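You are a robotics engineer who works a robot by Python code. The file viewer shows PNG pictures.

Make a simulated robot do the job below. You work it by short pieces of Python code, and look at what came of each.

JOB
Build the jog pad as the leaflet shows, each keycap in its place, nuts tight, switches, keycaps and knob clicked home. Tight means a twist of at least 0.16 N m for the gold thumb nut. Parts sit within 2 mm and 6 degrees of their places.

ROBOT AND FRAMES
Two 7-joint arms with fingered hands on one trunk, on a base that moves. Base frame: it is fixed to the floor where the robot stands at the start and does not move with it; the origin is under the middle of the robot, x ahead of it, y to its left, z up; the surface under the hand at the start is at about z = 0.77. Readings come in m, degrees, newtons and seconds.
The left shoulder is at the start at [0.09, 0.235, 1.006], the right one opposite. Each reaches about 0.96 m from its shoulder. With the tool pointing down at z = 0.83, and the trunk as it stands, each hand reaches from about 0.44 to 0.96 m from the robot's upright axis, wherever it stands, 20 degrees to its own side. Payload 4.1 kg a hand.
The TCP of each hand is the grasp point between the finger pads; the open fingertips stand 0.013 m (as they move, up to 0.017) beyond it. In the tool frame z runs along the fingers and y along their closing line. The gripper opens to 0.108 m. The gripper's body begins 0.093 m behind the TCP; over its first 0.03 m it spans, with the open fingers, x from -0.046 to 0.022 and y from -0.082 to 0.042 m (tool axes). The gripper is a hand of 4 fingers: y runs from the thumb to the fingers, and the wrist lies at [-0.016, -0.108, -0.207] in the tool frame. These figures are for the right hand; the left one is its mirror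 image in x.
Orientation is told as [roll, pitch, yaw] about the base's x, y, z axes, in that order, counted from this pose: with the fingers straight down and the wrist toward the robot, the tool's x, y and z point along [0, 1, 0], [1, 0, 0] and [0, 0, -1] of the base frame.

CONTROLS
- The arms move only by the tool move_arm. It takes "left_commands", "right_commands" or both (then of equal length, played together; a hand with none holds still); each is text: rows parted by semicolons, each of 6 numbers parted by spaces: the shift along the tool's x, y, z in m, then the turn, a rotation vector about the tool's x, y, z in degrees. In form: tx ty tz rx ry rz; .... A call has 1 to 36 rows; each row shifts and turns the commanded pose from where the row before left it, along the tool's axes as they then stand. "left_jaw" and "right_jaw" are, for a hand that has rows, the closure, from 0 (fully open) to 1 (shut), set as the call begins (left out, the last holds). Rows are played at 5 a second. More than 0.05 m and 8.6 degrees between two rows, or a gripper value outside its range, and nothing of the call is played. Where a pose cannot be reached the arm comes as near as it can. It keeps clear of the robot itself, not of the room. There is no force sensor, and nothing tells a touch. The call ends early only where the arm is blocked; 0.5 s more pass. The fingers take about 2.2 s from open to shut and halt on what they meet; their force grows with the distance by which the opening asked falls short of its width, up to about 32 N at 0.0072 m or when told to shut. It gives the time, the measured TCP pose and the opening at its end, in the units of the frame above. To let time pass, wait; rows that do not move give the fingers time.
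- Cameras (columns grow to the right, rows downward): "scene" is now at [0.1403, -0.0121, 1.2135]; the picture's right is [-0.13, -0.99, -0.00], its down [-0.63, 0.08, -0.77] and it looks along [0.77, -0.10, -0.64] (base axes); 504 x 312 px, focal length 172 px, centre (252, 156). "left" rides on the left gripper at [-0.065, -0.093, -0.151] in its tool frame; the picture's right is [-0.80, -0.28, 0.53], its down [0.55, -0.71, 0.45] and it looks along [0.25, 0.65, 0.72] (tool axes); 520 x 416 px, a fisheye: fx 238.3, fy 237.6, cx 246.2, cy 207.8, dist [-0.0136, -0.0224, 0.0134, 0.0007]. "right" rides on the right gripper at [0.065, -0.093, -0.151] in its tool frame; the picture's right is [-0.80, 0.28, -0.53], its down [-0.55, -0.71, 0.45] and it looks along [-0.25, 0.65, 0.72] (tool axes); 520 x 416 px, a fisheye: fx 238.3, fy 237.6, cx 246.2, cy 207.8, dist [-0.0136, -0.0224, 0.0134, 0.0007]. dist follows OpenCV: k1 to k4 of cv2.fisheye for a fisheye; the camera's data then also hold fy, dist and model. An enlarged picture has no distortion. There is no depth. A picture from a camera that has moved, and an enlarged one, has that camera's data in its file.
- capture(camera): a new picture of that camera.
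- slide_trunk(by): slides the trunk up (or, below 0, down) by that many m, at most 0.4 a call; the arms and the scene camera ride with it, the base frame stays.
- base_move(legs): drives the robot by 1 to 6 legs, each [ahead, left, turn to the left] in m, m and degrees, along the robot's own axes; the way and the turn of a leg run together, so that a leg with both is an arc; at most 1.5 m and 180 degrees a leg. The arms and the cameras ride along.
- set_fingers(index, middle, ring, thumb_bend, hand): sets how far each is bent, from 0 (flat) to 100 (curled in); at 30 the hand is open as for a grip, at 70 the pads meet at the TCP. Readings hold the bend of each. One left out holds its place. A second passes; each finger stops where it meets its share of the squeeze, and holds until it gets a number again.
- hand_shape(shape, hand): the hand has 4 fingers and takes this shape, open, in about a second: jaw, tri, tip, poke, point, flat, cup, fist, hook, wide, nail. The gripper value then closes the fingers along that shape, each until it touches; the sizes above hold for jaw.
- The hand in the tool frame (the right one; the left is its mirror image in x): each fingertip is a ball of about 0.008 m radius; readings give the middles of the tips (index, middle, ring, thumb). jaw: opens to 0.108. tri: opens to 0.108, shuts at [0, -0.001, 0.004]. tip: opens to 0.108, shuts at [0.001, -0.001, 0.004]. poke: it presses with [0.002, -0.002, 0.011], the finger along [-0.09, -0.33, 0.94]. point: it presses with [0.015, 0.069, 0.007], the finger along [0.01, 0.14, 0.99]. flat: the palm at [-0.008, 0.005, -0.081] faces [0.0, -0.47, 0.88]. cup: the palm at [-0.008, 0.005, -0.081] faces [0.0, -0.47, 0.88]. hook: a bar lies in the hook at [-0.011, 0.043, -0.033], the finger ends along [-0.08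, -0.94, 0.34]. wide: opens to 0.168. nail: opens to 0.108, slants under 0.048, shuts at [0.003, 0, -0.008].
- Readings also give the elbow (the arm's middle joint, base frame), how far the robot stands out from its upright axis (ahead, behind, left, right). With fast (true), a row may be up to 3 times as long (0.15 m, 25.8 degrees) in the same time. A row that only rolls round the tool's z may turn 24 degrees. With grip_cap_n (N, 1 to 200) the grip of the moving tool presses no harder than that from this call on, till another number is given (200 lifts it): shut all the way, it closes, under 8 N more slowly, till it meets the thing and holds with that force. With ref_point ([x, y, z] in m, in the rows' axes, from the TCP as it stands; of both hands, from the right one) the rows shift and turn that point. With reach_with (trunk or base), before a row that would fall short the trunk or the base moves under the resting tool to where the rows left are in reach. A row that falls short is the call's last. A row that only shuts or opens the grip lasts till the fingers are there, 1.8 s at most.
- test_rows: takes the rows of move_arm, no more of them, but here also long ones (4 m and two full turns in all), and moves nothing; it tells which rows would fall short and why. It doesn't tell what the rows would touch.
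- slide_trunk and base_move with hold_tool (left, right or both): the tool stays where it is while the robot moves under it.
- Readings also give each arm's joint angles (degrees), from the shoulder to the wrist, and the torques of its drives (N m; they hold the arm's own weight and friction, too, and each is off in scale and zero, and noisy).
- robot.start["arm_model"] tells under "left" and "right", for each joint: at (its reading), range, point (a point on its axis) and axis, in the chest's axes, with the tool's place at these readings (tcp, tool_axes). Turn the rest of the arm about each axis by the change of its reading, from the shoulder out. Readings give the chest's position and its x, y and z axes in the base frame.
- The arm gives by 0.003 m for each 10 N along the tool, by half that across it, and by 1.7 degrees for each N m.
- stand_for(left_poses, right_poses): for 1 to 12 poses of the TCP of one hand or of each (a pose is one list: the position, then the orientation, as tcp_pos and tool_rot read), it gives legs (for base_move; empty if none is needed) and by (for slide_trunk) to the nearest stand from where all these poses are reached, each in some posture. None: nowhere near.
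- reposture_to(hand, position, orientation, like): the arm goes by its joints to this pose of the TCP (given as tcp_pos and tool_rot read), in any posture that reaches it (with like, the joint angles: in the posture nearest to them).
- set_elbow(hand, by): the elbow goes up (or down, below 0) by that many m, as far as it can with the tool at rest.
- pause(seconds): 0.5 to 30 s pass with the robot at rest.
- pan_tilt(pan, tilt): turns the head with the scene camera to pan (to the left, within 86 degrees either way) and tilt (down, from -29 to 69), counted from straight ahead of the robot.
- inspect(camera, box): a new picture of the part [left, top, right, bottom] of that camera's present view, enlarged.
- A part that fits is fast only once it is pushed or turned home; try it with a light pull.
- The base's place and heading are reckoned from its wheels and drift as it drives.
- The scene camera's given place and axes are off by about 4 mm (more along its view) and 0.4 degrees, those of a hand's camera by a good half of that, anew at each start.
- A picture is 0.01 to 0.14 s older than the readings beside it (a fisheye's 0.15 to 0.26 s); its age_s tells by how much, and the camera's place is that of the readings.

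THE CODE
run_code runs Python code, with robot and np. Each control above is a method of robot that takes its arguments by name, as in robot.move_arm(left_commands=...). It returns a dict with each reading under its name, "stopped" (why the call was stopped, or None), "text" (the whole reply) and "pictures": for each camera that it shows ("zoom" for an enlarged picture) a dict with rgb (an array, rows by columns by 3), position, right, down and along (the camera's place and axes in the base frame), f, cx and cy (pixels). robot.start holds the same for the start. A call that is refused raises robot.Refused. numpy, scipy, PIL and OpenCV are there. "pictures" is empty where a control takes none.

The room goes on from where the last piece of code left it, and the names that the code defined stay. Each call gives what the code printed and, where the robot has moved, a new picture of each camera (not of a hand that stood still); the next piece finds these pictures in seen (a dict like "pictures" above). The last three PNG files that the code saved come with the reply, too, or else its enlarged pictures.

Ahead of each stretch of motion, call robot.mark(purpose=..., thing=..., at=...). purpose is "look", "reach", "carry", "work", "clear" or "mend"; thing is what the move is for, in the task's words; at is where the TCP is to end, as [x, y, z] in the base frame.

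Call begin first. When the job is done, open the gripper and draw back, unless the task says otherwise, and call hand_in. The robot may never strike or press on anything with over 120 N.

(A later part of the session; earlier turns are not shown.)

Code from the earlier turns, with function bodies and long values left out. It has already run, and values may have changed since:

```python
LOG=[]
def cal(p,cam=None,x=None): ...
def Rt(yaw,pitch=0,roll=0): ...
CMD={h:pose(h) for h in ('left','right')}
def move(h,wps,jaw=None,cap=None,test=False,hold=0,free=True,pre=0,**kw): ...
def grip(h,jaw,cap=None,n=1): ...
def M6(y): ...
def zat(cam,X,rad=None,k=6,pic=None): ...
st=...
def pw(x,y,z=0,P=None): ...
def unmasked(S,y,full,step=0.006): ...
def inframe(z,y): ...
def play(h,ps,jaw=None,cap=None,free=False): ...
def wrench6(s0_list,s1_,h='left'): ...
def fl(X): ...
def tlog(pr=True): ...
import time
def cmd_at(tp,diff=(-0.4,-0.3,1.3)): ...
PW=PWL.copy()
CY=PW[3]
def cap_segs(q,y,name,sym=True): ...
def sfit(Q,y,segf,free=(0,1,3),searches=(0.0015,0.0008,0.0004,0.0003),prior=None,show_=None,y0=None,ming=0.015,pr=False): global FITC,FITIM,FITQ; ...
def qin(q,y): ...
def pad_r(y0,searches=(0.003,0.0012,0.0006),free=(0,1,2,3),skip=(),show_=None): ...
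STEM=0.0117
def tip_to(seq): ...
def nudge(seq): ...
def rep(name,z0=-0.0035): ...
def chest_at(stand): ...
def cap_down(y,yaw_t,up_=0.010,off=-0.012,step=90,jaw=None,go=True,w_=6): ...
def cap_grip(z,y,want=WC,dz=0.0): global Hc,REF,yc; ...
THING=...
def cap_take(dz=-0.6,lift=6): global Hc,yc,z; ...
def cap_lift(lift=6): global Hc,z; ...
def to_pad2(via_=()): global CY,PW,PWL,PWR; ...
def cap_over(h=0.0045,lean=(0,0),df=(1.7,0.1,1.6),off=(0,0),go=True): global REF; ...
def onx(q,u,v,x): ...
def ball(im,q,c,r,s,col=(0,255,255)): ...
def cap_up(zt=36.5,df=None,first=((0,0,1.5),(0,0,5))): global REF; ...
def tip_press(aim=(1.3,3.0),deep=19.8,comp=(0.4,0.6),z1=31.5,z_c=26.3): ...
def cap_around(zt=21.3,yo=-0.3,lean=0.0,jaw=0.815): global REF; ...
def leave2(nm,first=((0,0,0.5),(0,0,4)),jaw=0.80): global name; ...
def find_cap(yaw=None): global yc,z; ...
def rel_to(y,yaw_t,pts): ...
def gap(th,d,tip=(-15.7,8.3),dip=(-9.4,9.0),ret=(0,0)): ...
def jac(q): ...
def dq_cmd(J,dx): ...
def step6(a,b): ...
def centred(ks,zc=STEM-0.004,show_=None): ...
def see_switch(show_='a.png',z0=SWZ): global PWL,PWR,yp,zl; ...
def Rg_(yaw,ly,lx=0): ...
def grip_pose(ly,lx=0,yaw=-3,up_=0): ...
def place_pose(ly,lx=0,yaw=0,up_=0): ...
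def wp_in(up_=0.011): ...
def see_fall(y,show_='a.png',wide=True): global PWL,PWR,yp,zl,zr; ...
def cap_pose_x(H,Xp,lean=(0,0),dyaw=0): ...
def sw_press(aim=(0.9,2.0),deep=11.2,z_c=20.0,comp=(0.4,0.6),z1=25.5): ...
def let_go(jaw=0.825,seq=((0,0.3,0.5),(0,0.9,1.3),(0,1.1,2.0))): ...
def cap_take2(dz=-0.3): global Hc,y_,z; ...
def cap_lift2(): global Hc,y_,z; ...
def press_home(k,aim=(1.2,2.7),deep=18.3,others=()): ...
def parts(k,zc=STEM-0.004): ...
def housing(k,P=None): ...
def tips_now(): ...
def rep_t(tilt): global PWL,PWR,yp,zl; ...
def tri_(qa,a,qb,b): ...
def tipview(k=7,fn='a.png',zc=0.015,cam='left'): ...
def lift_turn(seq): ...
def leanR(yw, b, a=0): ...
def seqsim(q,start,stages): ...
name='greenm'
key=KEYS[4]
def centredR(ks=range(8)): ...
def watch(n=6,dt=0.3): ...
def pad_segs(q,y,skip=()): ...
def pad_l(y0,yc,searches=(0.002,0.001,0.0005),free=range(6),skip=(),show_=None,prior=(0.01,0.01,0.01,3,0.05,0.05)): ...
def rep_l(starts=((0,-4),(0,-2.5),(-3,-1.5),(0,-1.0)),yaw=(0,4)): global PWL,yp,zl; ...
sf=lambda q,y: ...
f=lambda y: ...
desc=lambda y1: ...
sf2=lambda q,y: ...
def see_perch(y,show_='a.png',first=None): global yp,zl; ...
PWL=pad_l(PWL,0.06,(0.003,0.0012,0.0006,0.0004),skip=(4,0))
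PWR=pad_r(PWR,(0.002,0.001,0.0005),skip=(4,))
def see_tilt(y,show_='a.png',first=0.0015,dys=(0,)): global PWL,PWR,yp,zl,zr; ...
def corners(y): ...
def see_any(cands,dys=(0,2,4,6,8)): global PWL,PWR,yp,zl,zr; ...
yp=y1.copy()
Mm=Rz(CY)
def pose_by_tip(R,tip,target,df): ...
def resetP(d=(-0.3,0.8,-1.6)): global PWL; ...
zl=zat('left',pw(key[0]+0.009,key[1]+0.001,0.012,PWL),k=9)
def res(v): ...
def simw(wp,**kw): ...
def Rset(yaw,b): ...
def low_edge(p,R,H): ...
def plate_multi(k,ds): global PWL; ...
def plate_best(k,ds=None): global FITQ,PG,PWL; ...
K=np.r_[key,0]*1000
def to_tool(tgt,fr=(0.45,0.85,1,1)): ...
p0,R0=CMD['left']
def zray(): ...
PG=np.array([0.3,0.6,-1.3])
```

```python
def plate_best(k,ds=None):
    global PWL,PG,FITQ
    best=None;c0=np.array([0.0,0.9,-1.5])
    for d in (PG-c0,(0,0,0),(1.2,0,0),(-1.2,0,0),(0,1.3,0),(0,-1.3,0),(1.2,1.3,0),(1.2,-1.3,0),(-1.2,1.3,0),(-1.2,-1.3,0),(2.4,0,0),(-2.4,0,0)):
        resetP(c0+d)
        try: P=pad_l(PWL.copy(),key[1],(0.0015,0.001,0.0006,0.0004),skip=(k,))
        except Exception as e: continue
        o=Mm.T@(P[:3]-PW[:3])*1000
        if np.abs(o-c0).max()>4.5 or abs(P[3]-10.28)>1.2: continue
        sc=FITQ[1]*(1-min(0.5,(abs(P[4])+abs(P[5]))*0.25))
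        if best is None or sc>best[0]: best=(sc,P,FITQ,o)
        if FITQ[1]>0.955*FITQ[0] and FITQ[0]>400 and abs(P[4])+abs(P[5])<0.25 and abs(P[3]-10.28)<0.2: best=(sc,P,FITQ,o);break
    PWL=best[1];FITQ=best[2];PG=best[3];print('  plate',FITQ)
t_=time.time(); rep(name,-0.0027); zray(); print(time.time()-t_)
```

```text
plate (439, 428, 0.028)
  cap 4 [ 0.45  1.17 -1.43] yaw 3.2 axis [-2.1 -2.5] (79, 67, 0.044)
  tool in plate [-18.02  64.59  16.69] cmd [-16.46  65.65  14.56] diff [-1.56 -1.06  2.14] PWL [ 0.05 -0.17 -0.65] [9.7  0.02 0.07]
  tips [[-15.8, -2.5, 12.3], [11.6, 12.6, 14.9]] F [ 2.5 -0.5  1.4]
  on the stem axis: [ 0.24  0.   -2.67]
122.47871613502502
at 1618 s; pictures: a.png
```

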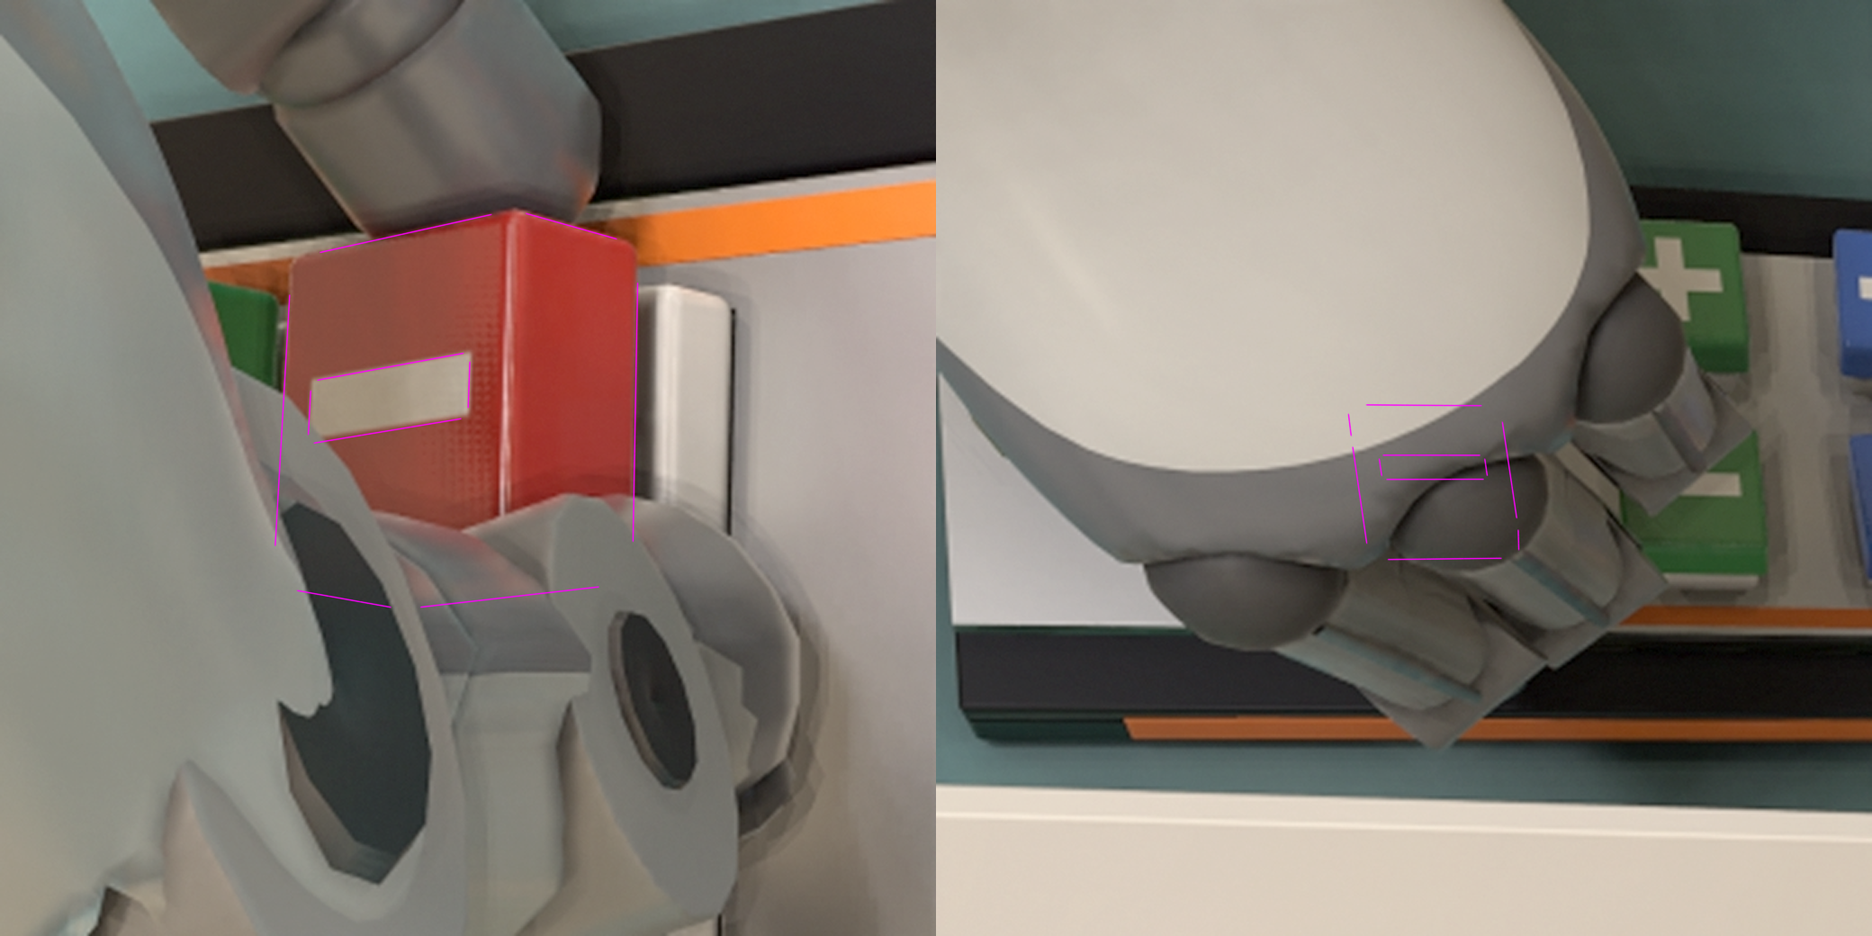

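```python
def pad_q(y0,yc):
    pic=robot.capture(camera='left')['pictures']['left'];full=cal(pic,'left');c0=np.clip(yc,-0.06,0.08);cs=[c for c in (c0,c0-0.075,c0+0.075) if abs(c)<0.14]
    return full,[cal(zat('left',pw(-0.004,c,0,y0),0.045,pic=pic)) for c in cs]
def plate_best(k,ds=None):
    global PWL,PG,FITQ
    best=None;c0=np.array([0.0,0.9,-1.5]);resetP(c0);t_=time.time();full,Q=pad_q(PWL,key[1]);t1=time.time()-t_
    def sf(q,y): return [(np.array(s[0]),np.array(s[1]),s[2]) for s in unmasked(pad_segs(full,y,(k,)),y,full,0.003)]
    for d in ((0,0,0),(0,1.2,0),(1.2,-1,0),(-1.2,0,0)):
        resetP(c0+d)
        try: y=sfit(Q,PWL.copy(),sf,free=(0,1,3),searches=(0.0018,),ming=0.02);y=sfit(Q,y,sf,free=(0,1,2,3),searches=(0.001,),ming=0.02);P=sfit(Q,y,sf,free=range(6),searches=(0.0008,0.0004),ming=0.02,prior=(0.01,0.01,0.01,3,0.05,0.05))
        except Exception as e: continue
        o=Mm.T@(P[:3]-PW[:3])*1000
        if np.abs(o-c0).max()>4.5 or abs(P[3]-10.28)>1.2: continue
        if best is None or FITQ[1]>best[2][1]: best=(0,P,FITQ,o)
        if FITQ[1]>0.93*FITQ[0] or time.time()-t_>20: break
    if best is None: resetP(c0);print('  no plate fit');return
    PWL=best[1];FITQ=best[2];PG=best[3];print('  plate',FITQ,'%.0f %.0f s'%(t1,time.time()-t_))
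p0,R0=CMD['left'];play('left',[(p0,R0)]*2,cap=1)
play('left',[(p0+Mm@np.array(d)/1000,R0) for d in ((0.6,0.4,0),(1.2,0.7,0),(1.2,0.7,0.3),(1.2,0.7,2),(1.2,0.7,6),(1.2,0.7,10))],jaw=0.76,cap=1)
t_=time.time();rep(name,-0.0027);zray();print(time.time()-t_)
```

```text
t 1618.5 stopped None base [0.2738, -0.2487, -45.2] chest [0.2794, -0.2492, 1.1974]
left [0.9285, -0.4904, 0.8037] vu [ 0.3796 -0.5422  0.8037] [14.0, 2.3, -140.3] w 0.018 q [48.8, 64.2, -60.8, 97.3, 102.4, -49.8, -70.5]
  rows 2 err mm [-0.6 -1.3  1.1] deg [0.01 0.01 0.26] [63.0, 96.0, 97.0, 63.0]
t 1620.8 stopped None base [0.2739, -0.2487, -45.2] chest [0.2808, -0.2494, 1.1978]
left [0.9306, -0.4879, 0.8128] vu [ 0.3821 -0.54    0.8128] [14.1, 2.3, -140.3] w 0.0278 q [49.2, 64.9, -60.3, 97.9, 102.7, -50.4, -70.1]
  rows 6 err mm [0.4 0.3 0.2] deg [-0.07 -0.05  0.25] [60.0, 95.0, 97.0, 59.0]
  plate (280, 273, 0.031) 7 10 s
  cap 4 [-0.02 -0.66 -1.84] yaw 3.7 axis [ 0.1 -1.3] (102, 94, 0.025)
  tool in plate [-16.14  63.11  25.18] cmd [-15.26  66.35  24.56] diff [-0.88 -3.24  0.62] PWL [-0.14  2.21  0.52] [10.24  0.54 -0.  ]
  tips [[-18.4, -6.5, 20.0], [20.9, 13.6, 24.3]] F [-1.2 -0.3 -0.8]
  on the stem axis: [ 0.11  0.   -1.1 ]
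25.929521083831787
at 1621 s; pictures: scene, left, a.png
```

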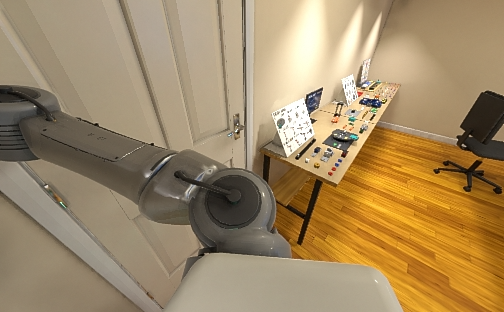

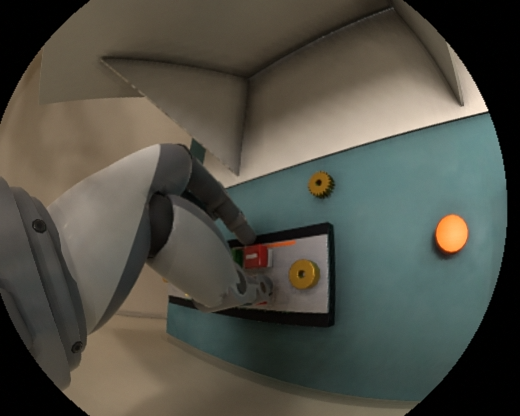

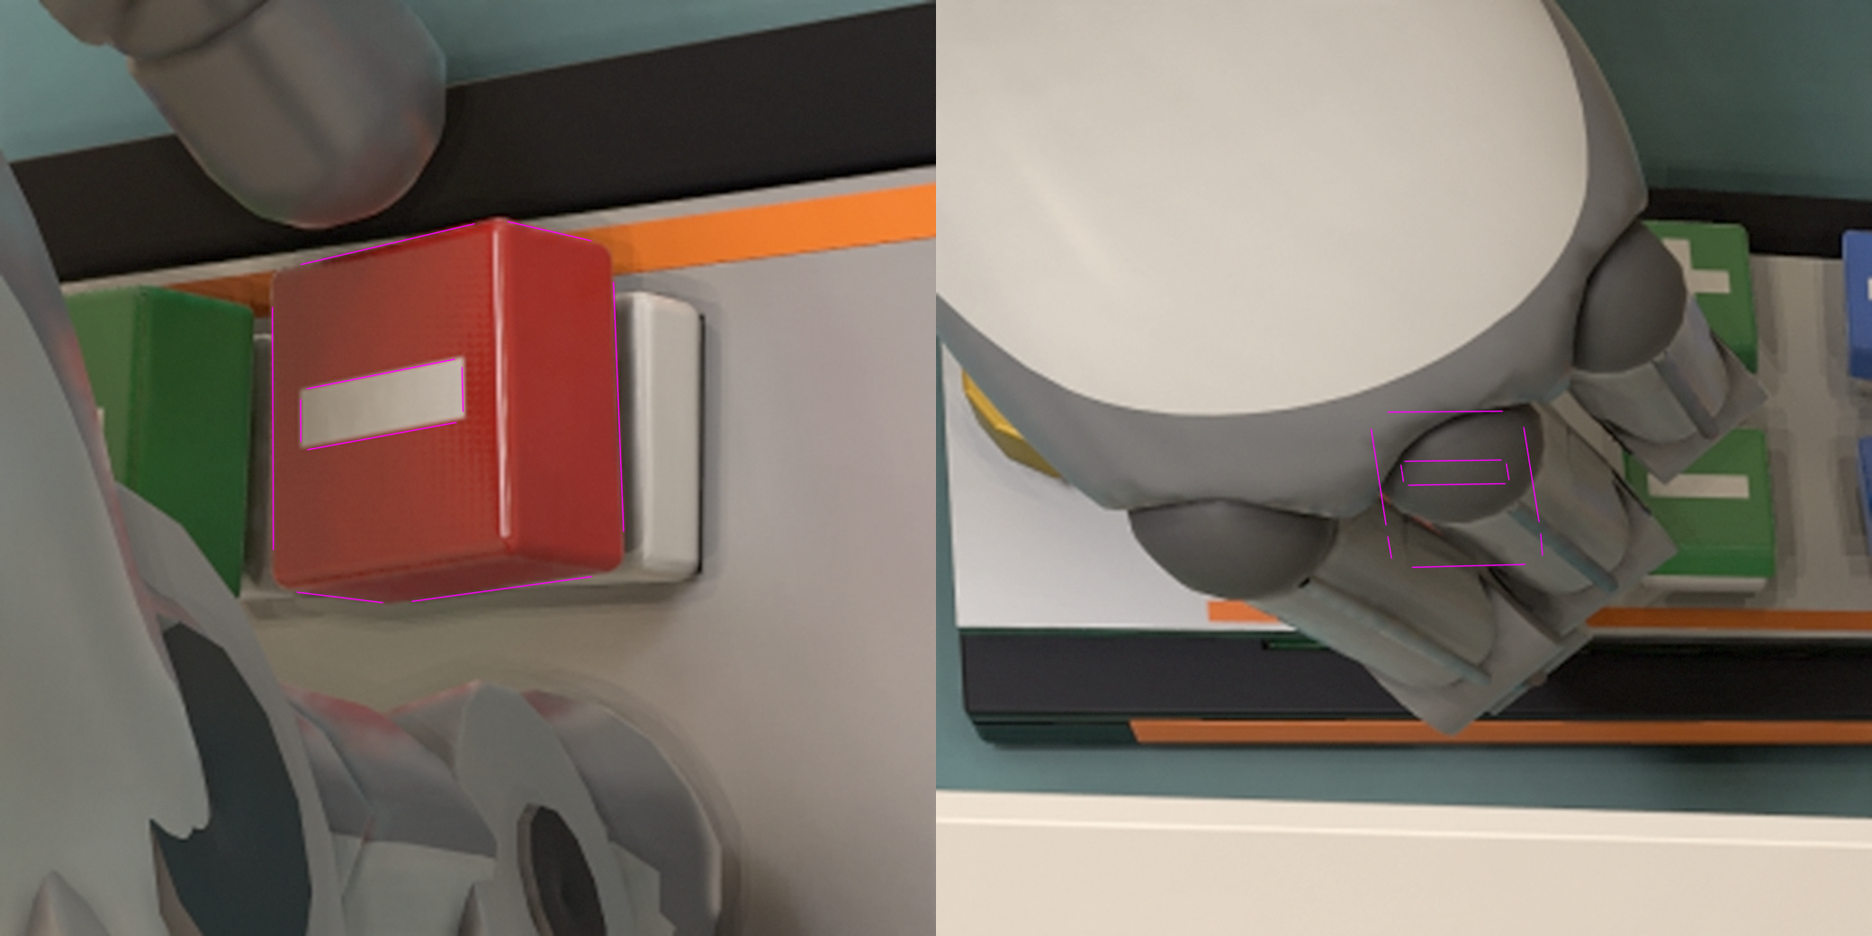

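```python
p0,R0=CMD['left'];Rv=Rt(CY-90);df=np.array([0,-1.7,1.2]);pg=cmd_at(K+[3.6,6.6,36.5],df);robot.mark(purpose='work',thing=THING[name],at=fl(pg-[0,0,0.012]))
p1=p0+[0,0,0.012];play('left',[(p0+[0,0,0.006],R0),(p1,R0)])
move('left',[(pg+[0,0,0.003],Rv),(pg,Rv)],v=0.015,w=6.5,blend=0.003,free=False,jaw=1.0,cap=200,hold=3)
if st['left_bend'][1]<100 or st['left_bend'][3]<71: grip('left',1.0,200,n=5)
REF=[LOG[-1]]; rep(name,-0.0027); print(st['left_bend'], np.round(np.array(st['left_fingertips'])[[0,3]]*1000,1).tolist())
```

```text
t 1621.7 stopped None base [0.2738, -0.2487, -45.2] chest [0.2808, -0.2494, 1.1978]
left [0.929, -0.4898, 0.8256] vu [ 0.3802 -0.5417  0.8256] [14.2, 2.1, -140.3] w 0.0254 q [49.8, 65.6, -59.7, 98.9, 103.0, -51.1, -69.2]
  rows 2 err mm [-1.2 -1.6  1. ] deg [-0.27  0.04  0.25] [59.0, 93.0, 95.0, 61.0]
t 1625.2 stopped None base [0.2738, -0.2487, -45.2] chest [0.28, -0.2499, 1.1948]
left [0.9334, -0.4858, 0.8233] vu [ 0.3851 -0.5383  0.8233] [-0.2, -0.2, -79.7] w 0.0002 q [41.4, 67.7, -59.9, 110.0, 56.5, -41.5, 22.9]
  rows 15 err mm [-0.2 -0.2  0. ] deg [-0.23  0.16  0.14] [70.0, 100.0, 100.0, 73.0]
  plate (570, 482, 0.065) 7 17 s
  cap 4 [ 0.02 -0.18 -3.46] yaw 3.7 axis [0.9 0.7] (125, 101, 0.058)
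  tool in plate [-11.54  67.7   37.33] cmd [-11.4  68.3  35.3] diff [-0.14 -0.6   2.03] PWL [ 0.33  1.07 -2.84] [10.25 -0.01  0.09]
  tips [[1.8, 3.7, 32.8], [1.8, 13.6, 34.1]] F [0. 0. 0.]
[70.0, 100.0, 100.0, 73.0] [[-1.7, 4.0, 4.5], [-1.6, -5.9, 3.2]]
at 1625 s; pictures: scene, left, a.png
```

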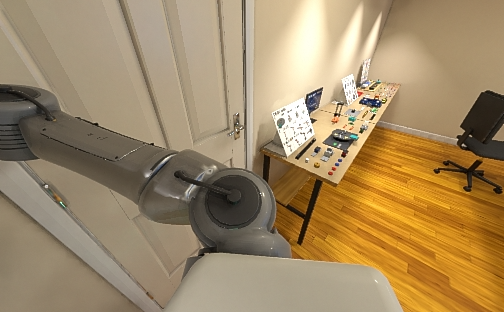

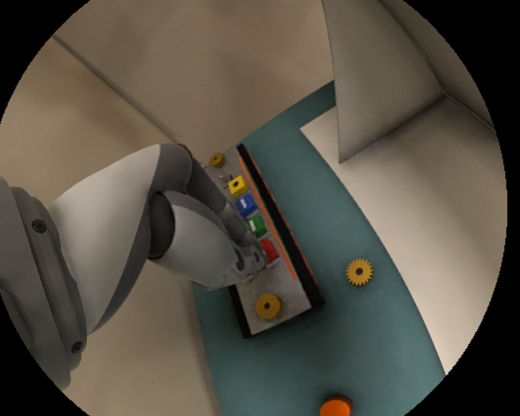

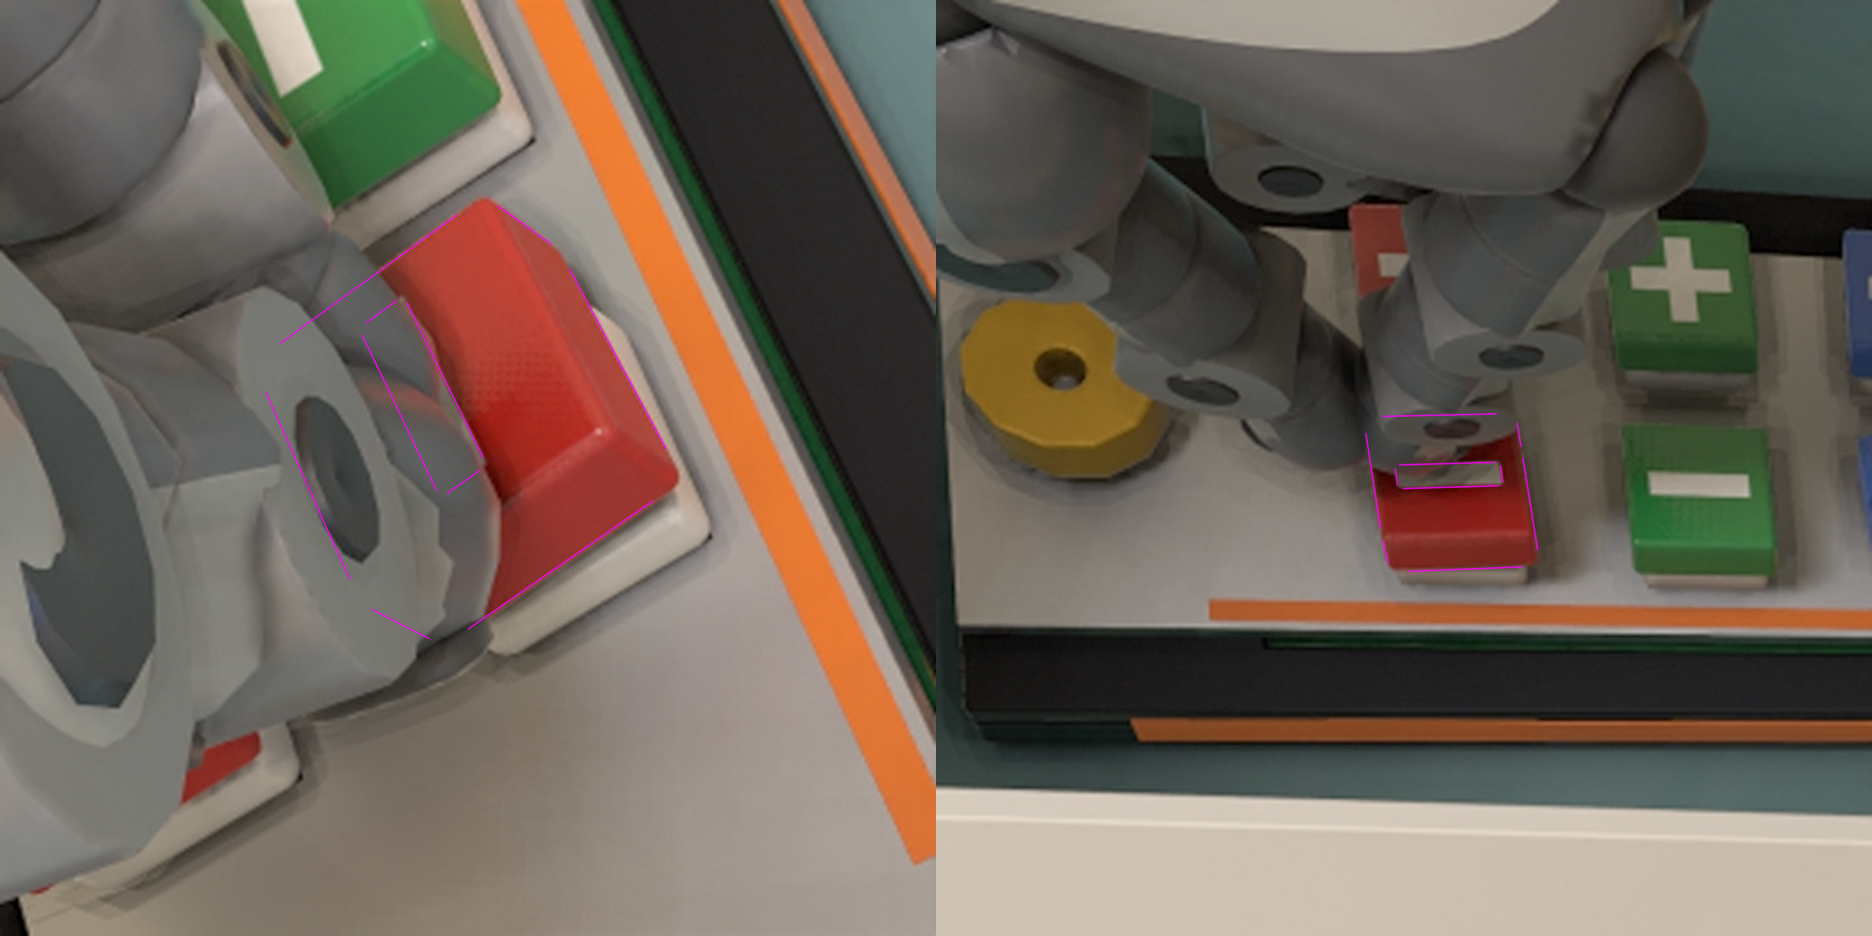

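```python
def quick():
    """cap on its stem, by both cameras; the plate fit starts from the last one"""
    global PWL,zl,yp
    time.sleep(0.25);plate_best(4);zl=zat('left',pw(*key,0.012,PWL),k=9);zr=zat('right',pw(*key,0.012,PWR),k=12);Q=[inframe(zl,PWL),inframe(zr,PWR)];sf=lambda q,y:cap_segs(q,y,name)
    y=yp.copy();y[:2]=key;y=sfit(Q,y,sf,free=(2,4,5),searches=(0.0012,));y=sfit(Q,y,sf,free=range(6),prior=[.001,.001,.002,5,5,5],searches=(0.0008,0.0005,0.0003),show_='a.png');yp=y
    print('  cap',np.round((y[:3]-[*key,STEM])*1000,2),'yaw %.1f'%y[3],'axis',np.round(np.degrees(M6(y)[:2,2]),1),FITQ);tlog();print('  tips',np.round(tips_now(),1).tolist(),'F',np.round(wrench6(REF,st)[0][:3],1),st['left_bend'])
tip_to([(1.9,3.3,30.3),(1.9,3.3,28),(1.9,3.3,26.3),(1.9,3.3,25.5)]);quick()
```

```text
t 1626.5 stopped None base [0.2738, -0.2487, -45.2] chest [0.2796, -0.2496, 1.1949]
left [0.9338, -0.4866, 0.8175] vu [ 0.3854 -0.5392  0.8175] [-0.2, -0.2, -79.7] w 0.0002 q [41.0, 67.1, -60.0, 109.3, 55.9, -41.1, 22.8]
  rows 4 err mm [-0.  -0.6  1.5] deg [-0.23  0.16  0.14] [70.0, 100.0, 100.0, 73.0]
  plate (564, 527, 0.041) 7 10 s
  cap [-0.16 -0.14 -2.92] yaw 3.9 axis [-0.4  0. ] (100, 86, 0.035)
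  tool in plate [-11.68  66.33  31.11] cmd [-11.3  67.9  28. ] diff [-0.38 -1.57  3.11] PWL [-0.47  1.61 -1.68] [10.24  0.02 -0.13]
  tips [[1.7, 3.2, 27.5], [1.7, 12.2, 27.9]] F [-0.5  0.2  2.1] [70.0, 100.0, 100.0, 73.0]
at 1626 s; pictures: scene, left, a.png
```

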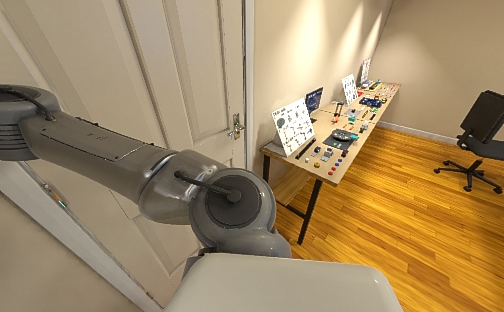

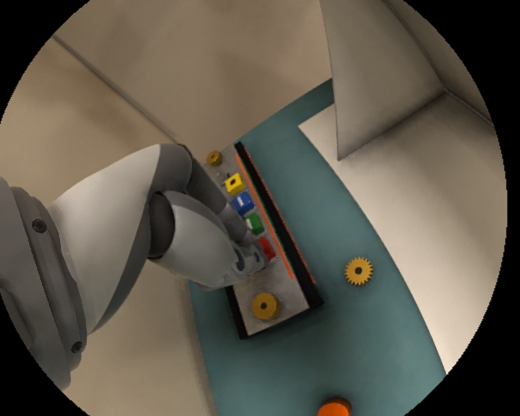

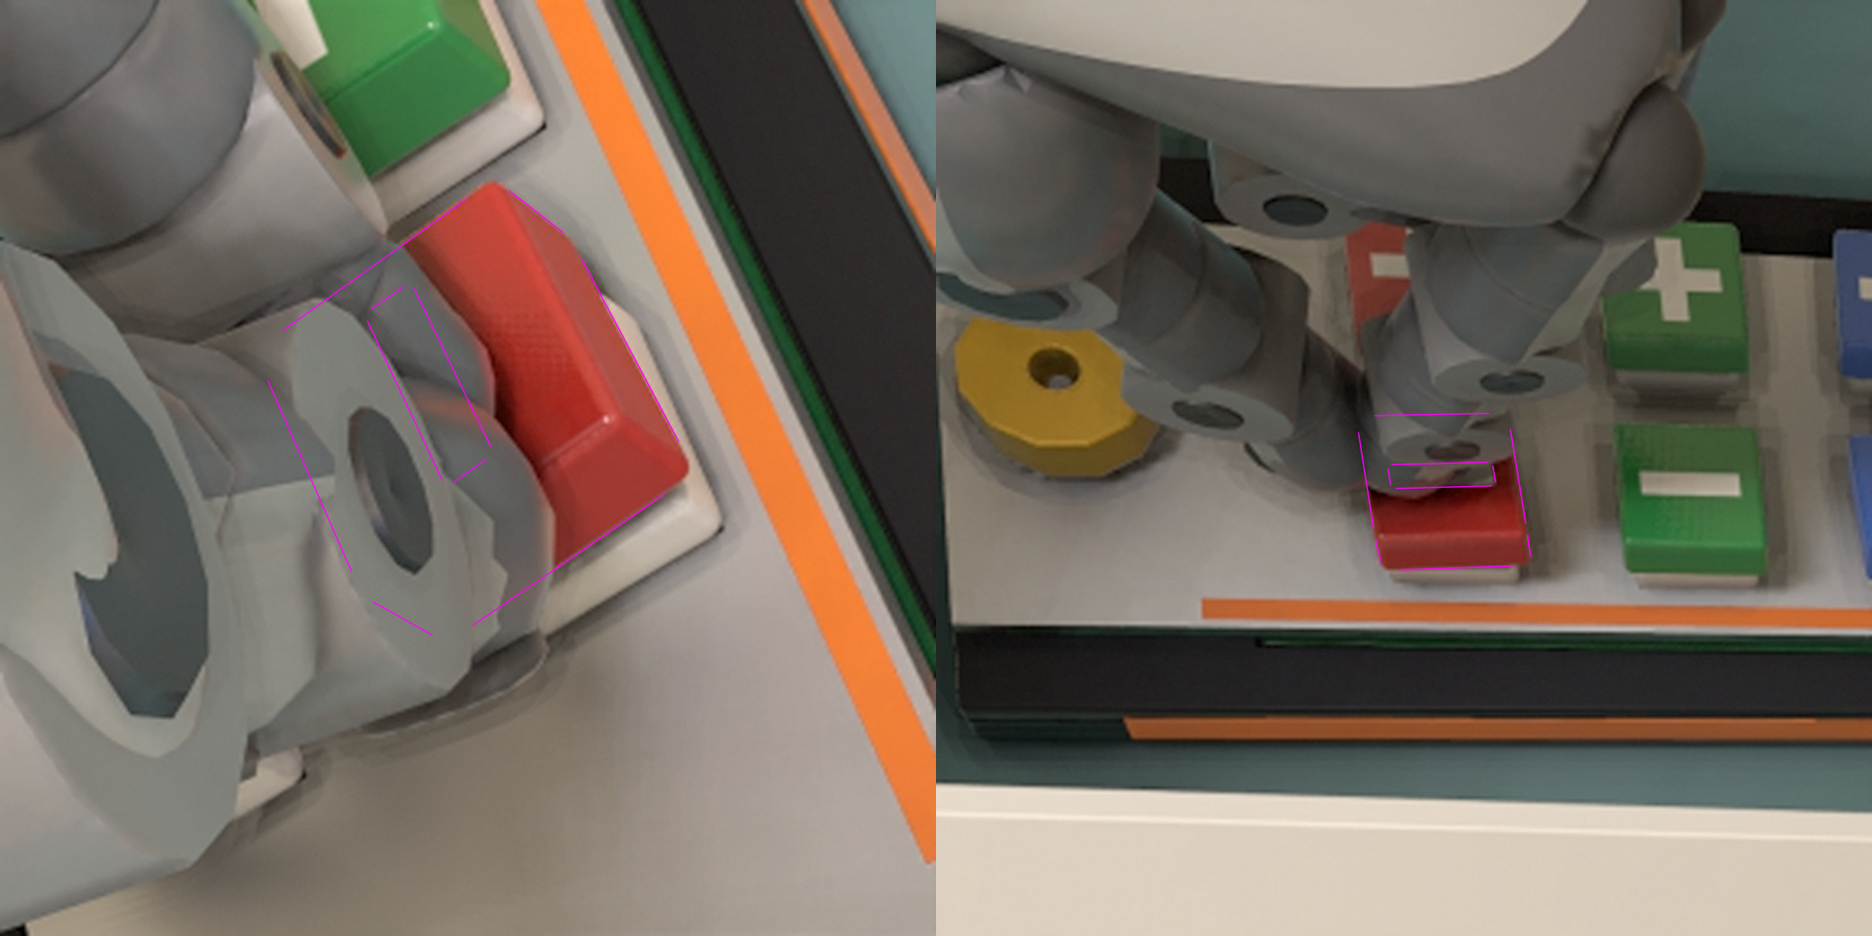

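```python
nudge([(0.1,0.1,-1.1),(0.15,0.2,-2.2)]);quick()
```

```text
t 1627.4 stopped None base [0.2738, -0.2487, -45.2] chest [0.2796, -0.2486, 1.1963]
left [0.9342, -0.487, 0.8173] vu [ 0.3857 -0.5396  0.8173] [-0.3, -0.3, -79.8] w 0.0002 q [41.5, 67.3, -60.9, 109.0, 55.9, -40.3, 23.0]
  rows 2 err mm [ 0.3 -1.2  3.5] deg [-0.35  0.24  0.04] [70.0, 100.0, 100.0, 72.0]
  plate (552, 514, 0.042) 8 11 s
  cap [ 0.07  0.04 -2.3 ] yaw 4.9 axis [-8.1 -2.5] (107, 74, 0.07)
  tool in plate [-11.45  65.81  30.82] cmd [-11.15  68.1   25.8 ] diff [-0.3  -2.29  5.02] PWL [-0.66  0.31 -1.09] [10.16  0.11 -0.05]
  tips [[1.9, 2.7, 27.2], [0.9, 12.2, 28.0]] F [ 0.3 -0.1  4.9] [70.0, 100.0, 100.0, 72.0]
at 1627 s; pictures: scene, a.png
```

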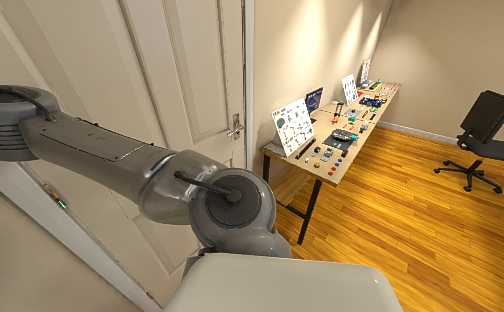

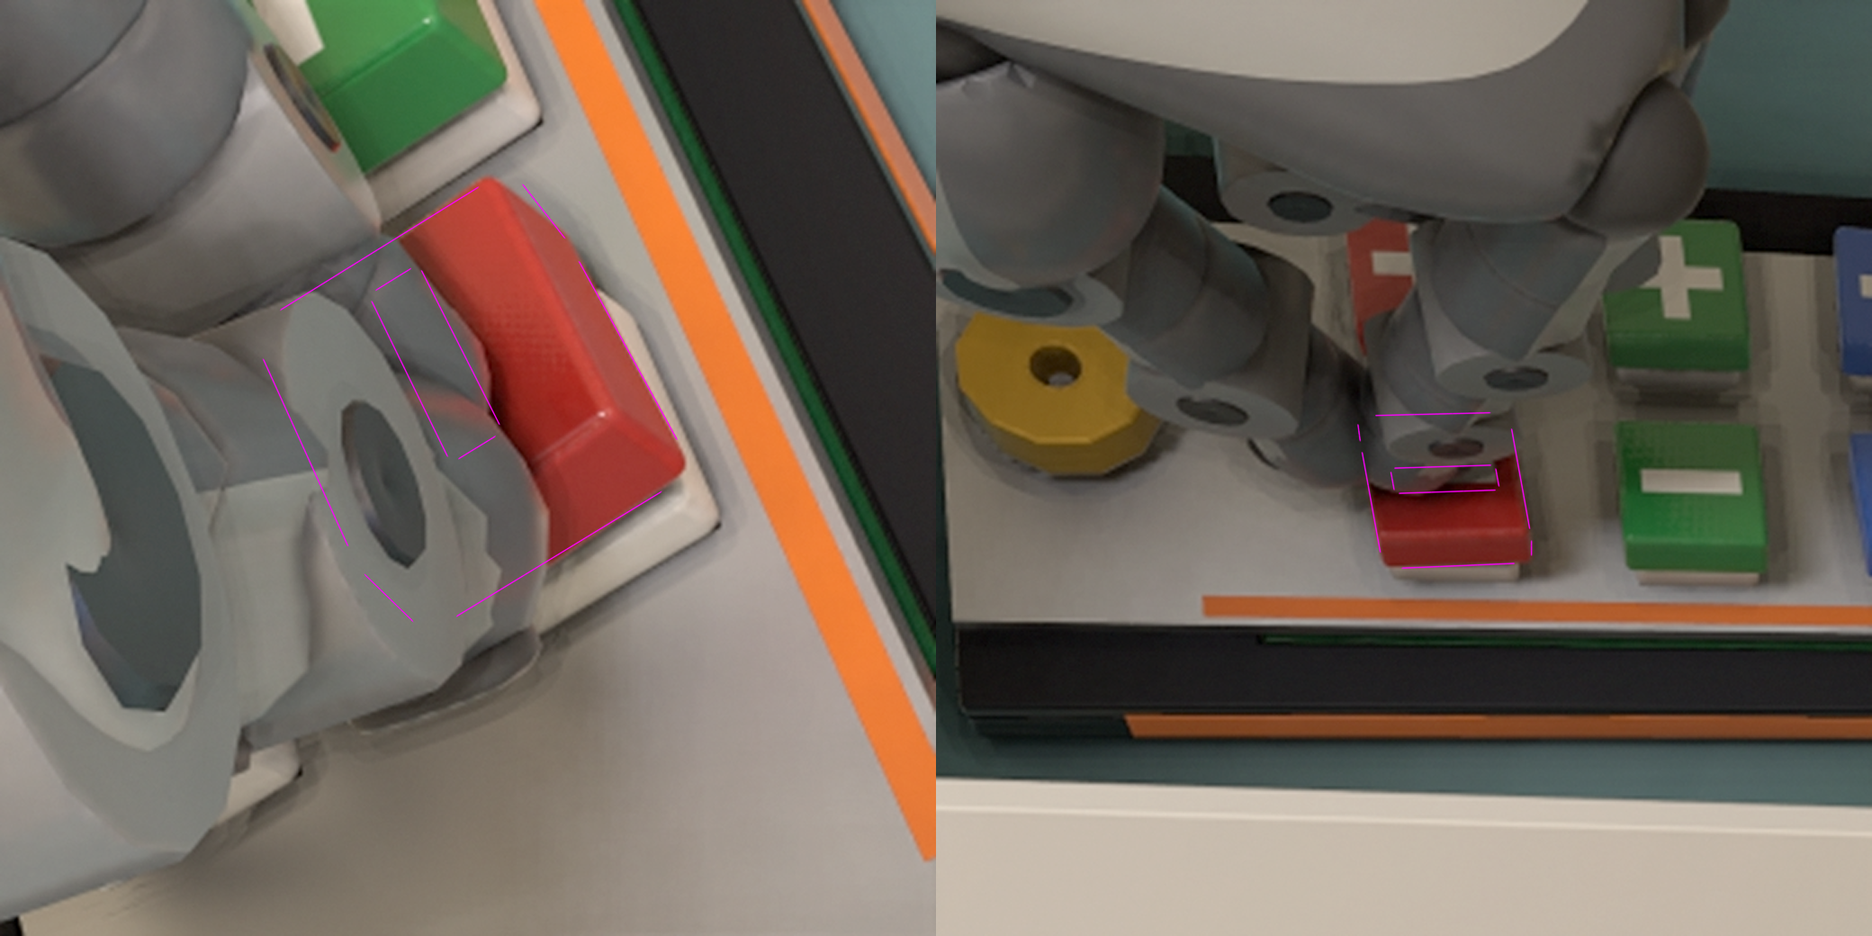

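```python
def quick():
    global PWL,PWR,zl,yp
    time.sleep(0.25);plate_best(4);PWR=pad_r(PWR,(0.002,0.001,0.0005),skip=(4,));zl=zat('left',pw(*key,0.012,PWL),k=9);zr=zat('right',pw(*key,0.012,PWR),k=12);Q=[inframe(zl,PWL),inframe(zr,PWR)];sf=lambda q,y:cap_segs(q,y,name,False);best=None
    for z0,a,b in ((-2.8,0,0),(-4,0,0),(-2.8,-4,0),(-2.8,4,0),(-2.8,0,4),(-2.8,0,-4)):
        y=sfit(Q,np.array([*key,STEM+z0/1000,3.8,a,b]),sf,free=range(6),prior=[.0005,.0005,.001,3,4,4],searches=(0.0006,0.0004,0.0003))
        if best is None or FITQ[1]>best[0]: best=(FITQ[1],y)
    yp=y=sfit(Q,best[1],sf,free=range(6),prior=[.0005,.0005,.001,3,4,4],searches=(0.0003,),show_='a.png')
    print('  cap',np.round((y[:3]-[*key,STEM])*1000,2),'yaw %.1f'%y[3],'axis',np.round(np.degrees(M6(y)[:2,2]),1),FITQ);tlog();print('  tips',np.round(tips_now(),1).tolist(),'F',np.round(wrench6(REF,st)[0][:3],1),st['left_bend'])
nudge([(0,0.3,-1.2),(0,0.6,-2.4)]); quick()
```

```text
t 1628.3 stopped None base [0.2738, -0.2487, -45.2] chest [0.2795, -0.2486, 1.1963]
left [0.9343, -0.4868, 0.8172] vu [ 0.3859 -0.5394  0.8172] [-0.1, -0.4, -79.7] w 0.0002 q [41.3, 67.3, -60.9, 109.0, 55.7, -40.1, 23.1]
  rows 2 err mm [ 0.5 -1.6  5.8] deg [-0.41  0.03  0.14] [70.0, 100.0, 100.0, 72.0]
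  plate (557, 528, 0.053) 8 9 s
  cap [-0.01 -0.16 -4.2 ] yaw 3.6 axis [-0.1  1.4] (75, 73, 0.032)
  tool in plate [-11.39  66.13  29.69] cmd [-11.15  68.7   23.4 ] diff [-0.24 -2.57  6.29] PWL [ 0.27  0.66 -1.15] [10.25  0.   -0.07]
  tips [[2.0, 3.0, 26.1], [1.0, 12.5, 26.9]] F [ 0.2 -0.7  7.8] [70.0, 100.0, 100.0, 72.0]
at 1628 s; pictures: scene, a.png
```

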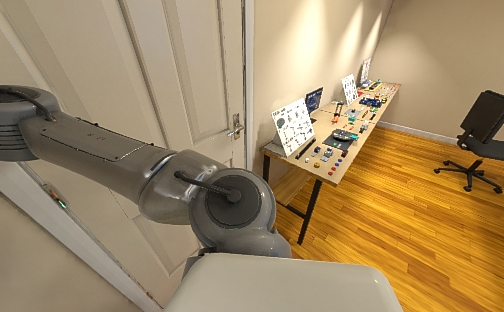

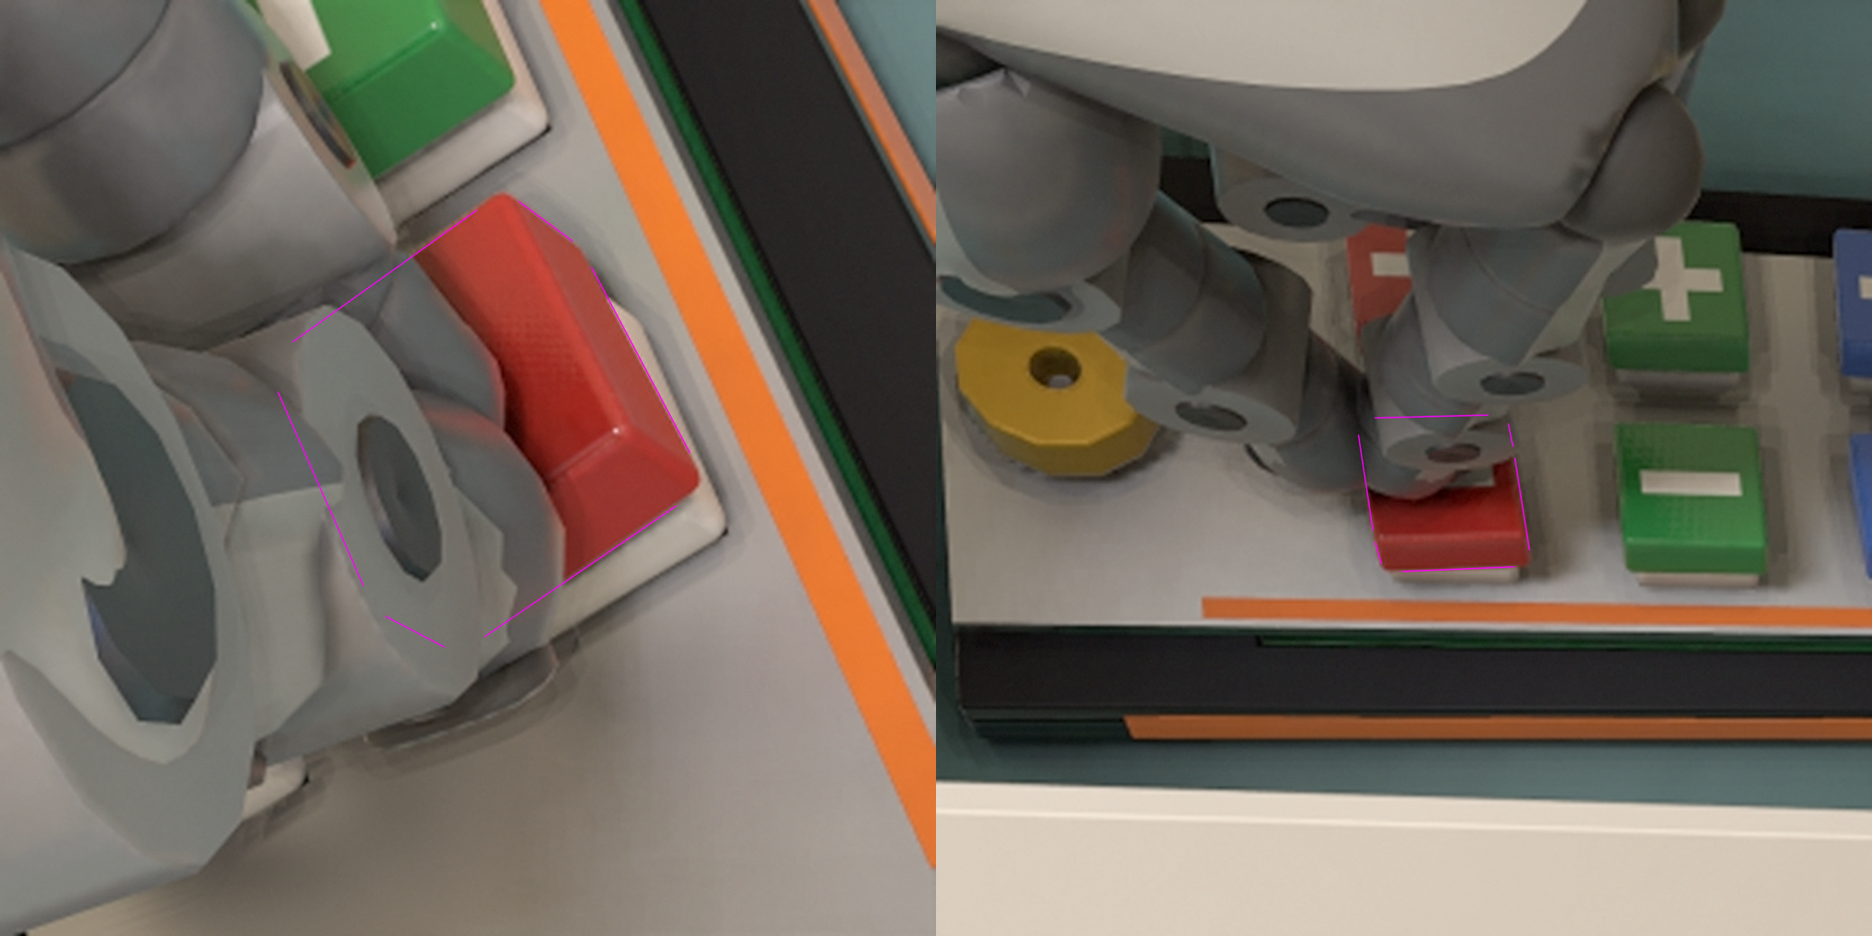

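```python
nudge([(0,0.3,-1.6),(0,0.6,-3.2),(0,0.6,-3.2),(0,0.2,0),(0,-0.4,3),(0,-0.7,6),(0,-0.8,9),(0,-0.8,11)]); quick(); centred([4,5])
```

```text
t 1630.4 stopped None base [0.2738, -0.2487, -45.2] chest [0.2796, -0.25, 1.1948]
left [0.9338, -0.4865, 0.8227] vu [ 0.3854 -0.5391  0.8227] [-0.1, 0.0, -79.8] w 0.0002 q [41.8, 67.7, -60.7, 109.7, 56.4, -40.9, 23.1]
  rows 8 err mm [-0.2 -0.5  0.3] deg [-0.02  0.1   0.04] [70.0, 100.0, 100.0, 73.0]
  plate (561, 518, 0.041) 7 18 s
  cap [-0.05 -0.05 -4.03] yaw 3.7 axis [0.7 0.8] (89, 87, 0.018)
  tool in plate [-10.92  66.43  35.83] cmd [-11.15  67.9   34.4 ] diff [ 0.23 -1.47  1.43] PWL [-0.55  0.18 -0.26] [10.36  0.   -0.11]
  tips [[2.0, 2.1, 31.5], [1.6, 11.3, 32.6]] F [0.1 0.6 0.4] [70.0, 100.0, 100.0, 73.0]
4 redm [-0.01  0.03] yaw 4.0 (54, 52) | [-0.04  0.  ] yaw 4.1 (70, 62)
5 greenm [0.02 0.05] yaw -0.1 (70, 70) | [-0.    0.05] yaw 0.0 (90, 87)
at 1630 s; pictures: scene, left, a.png
```

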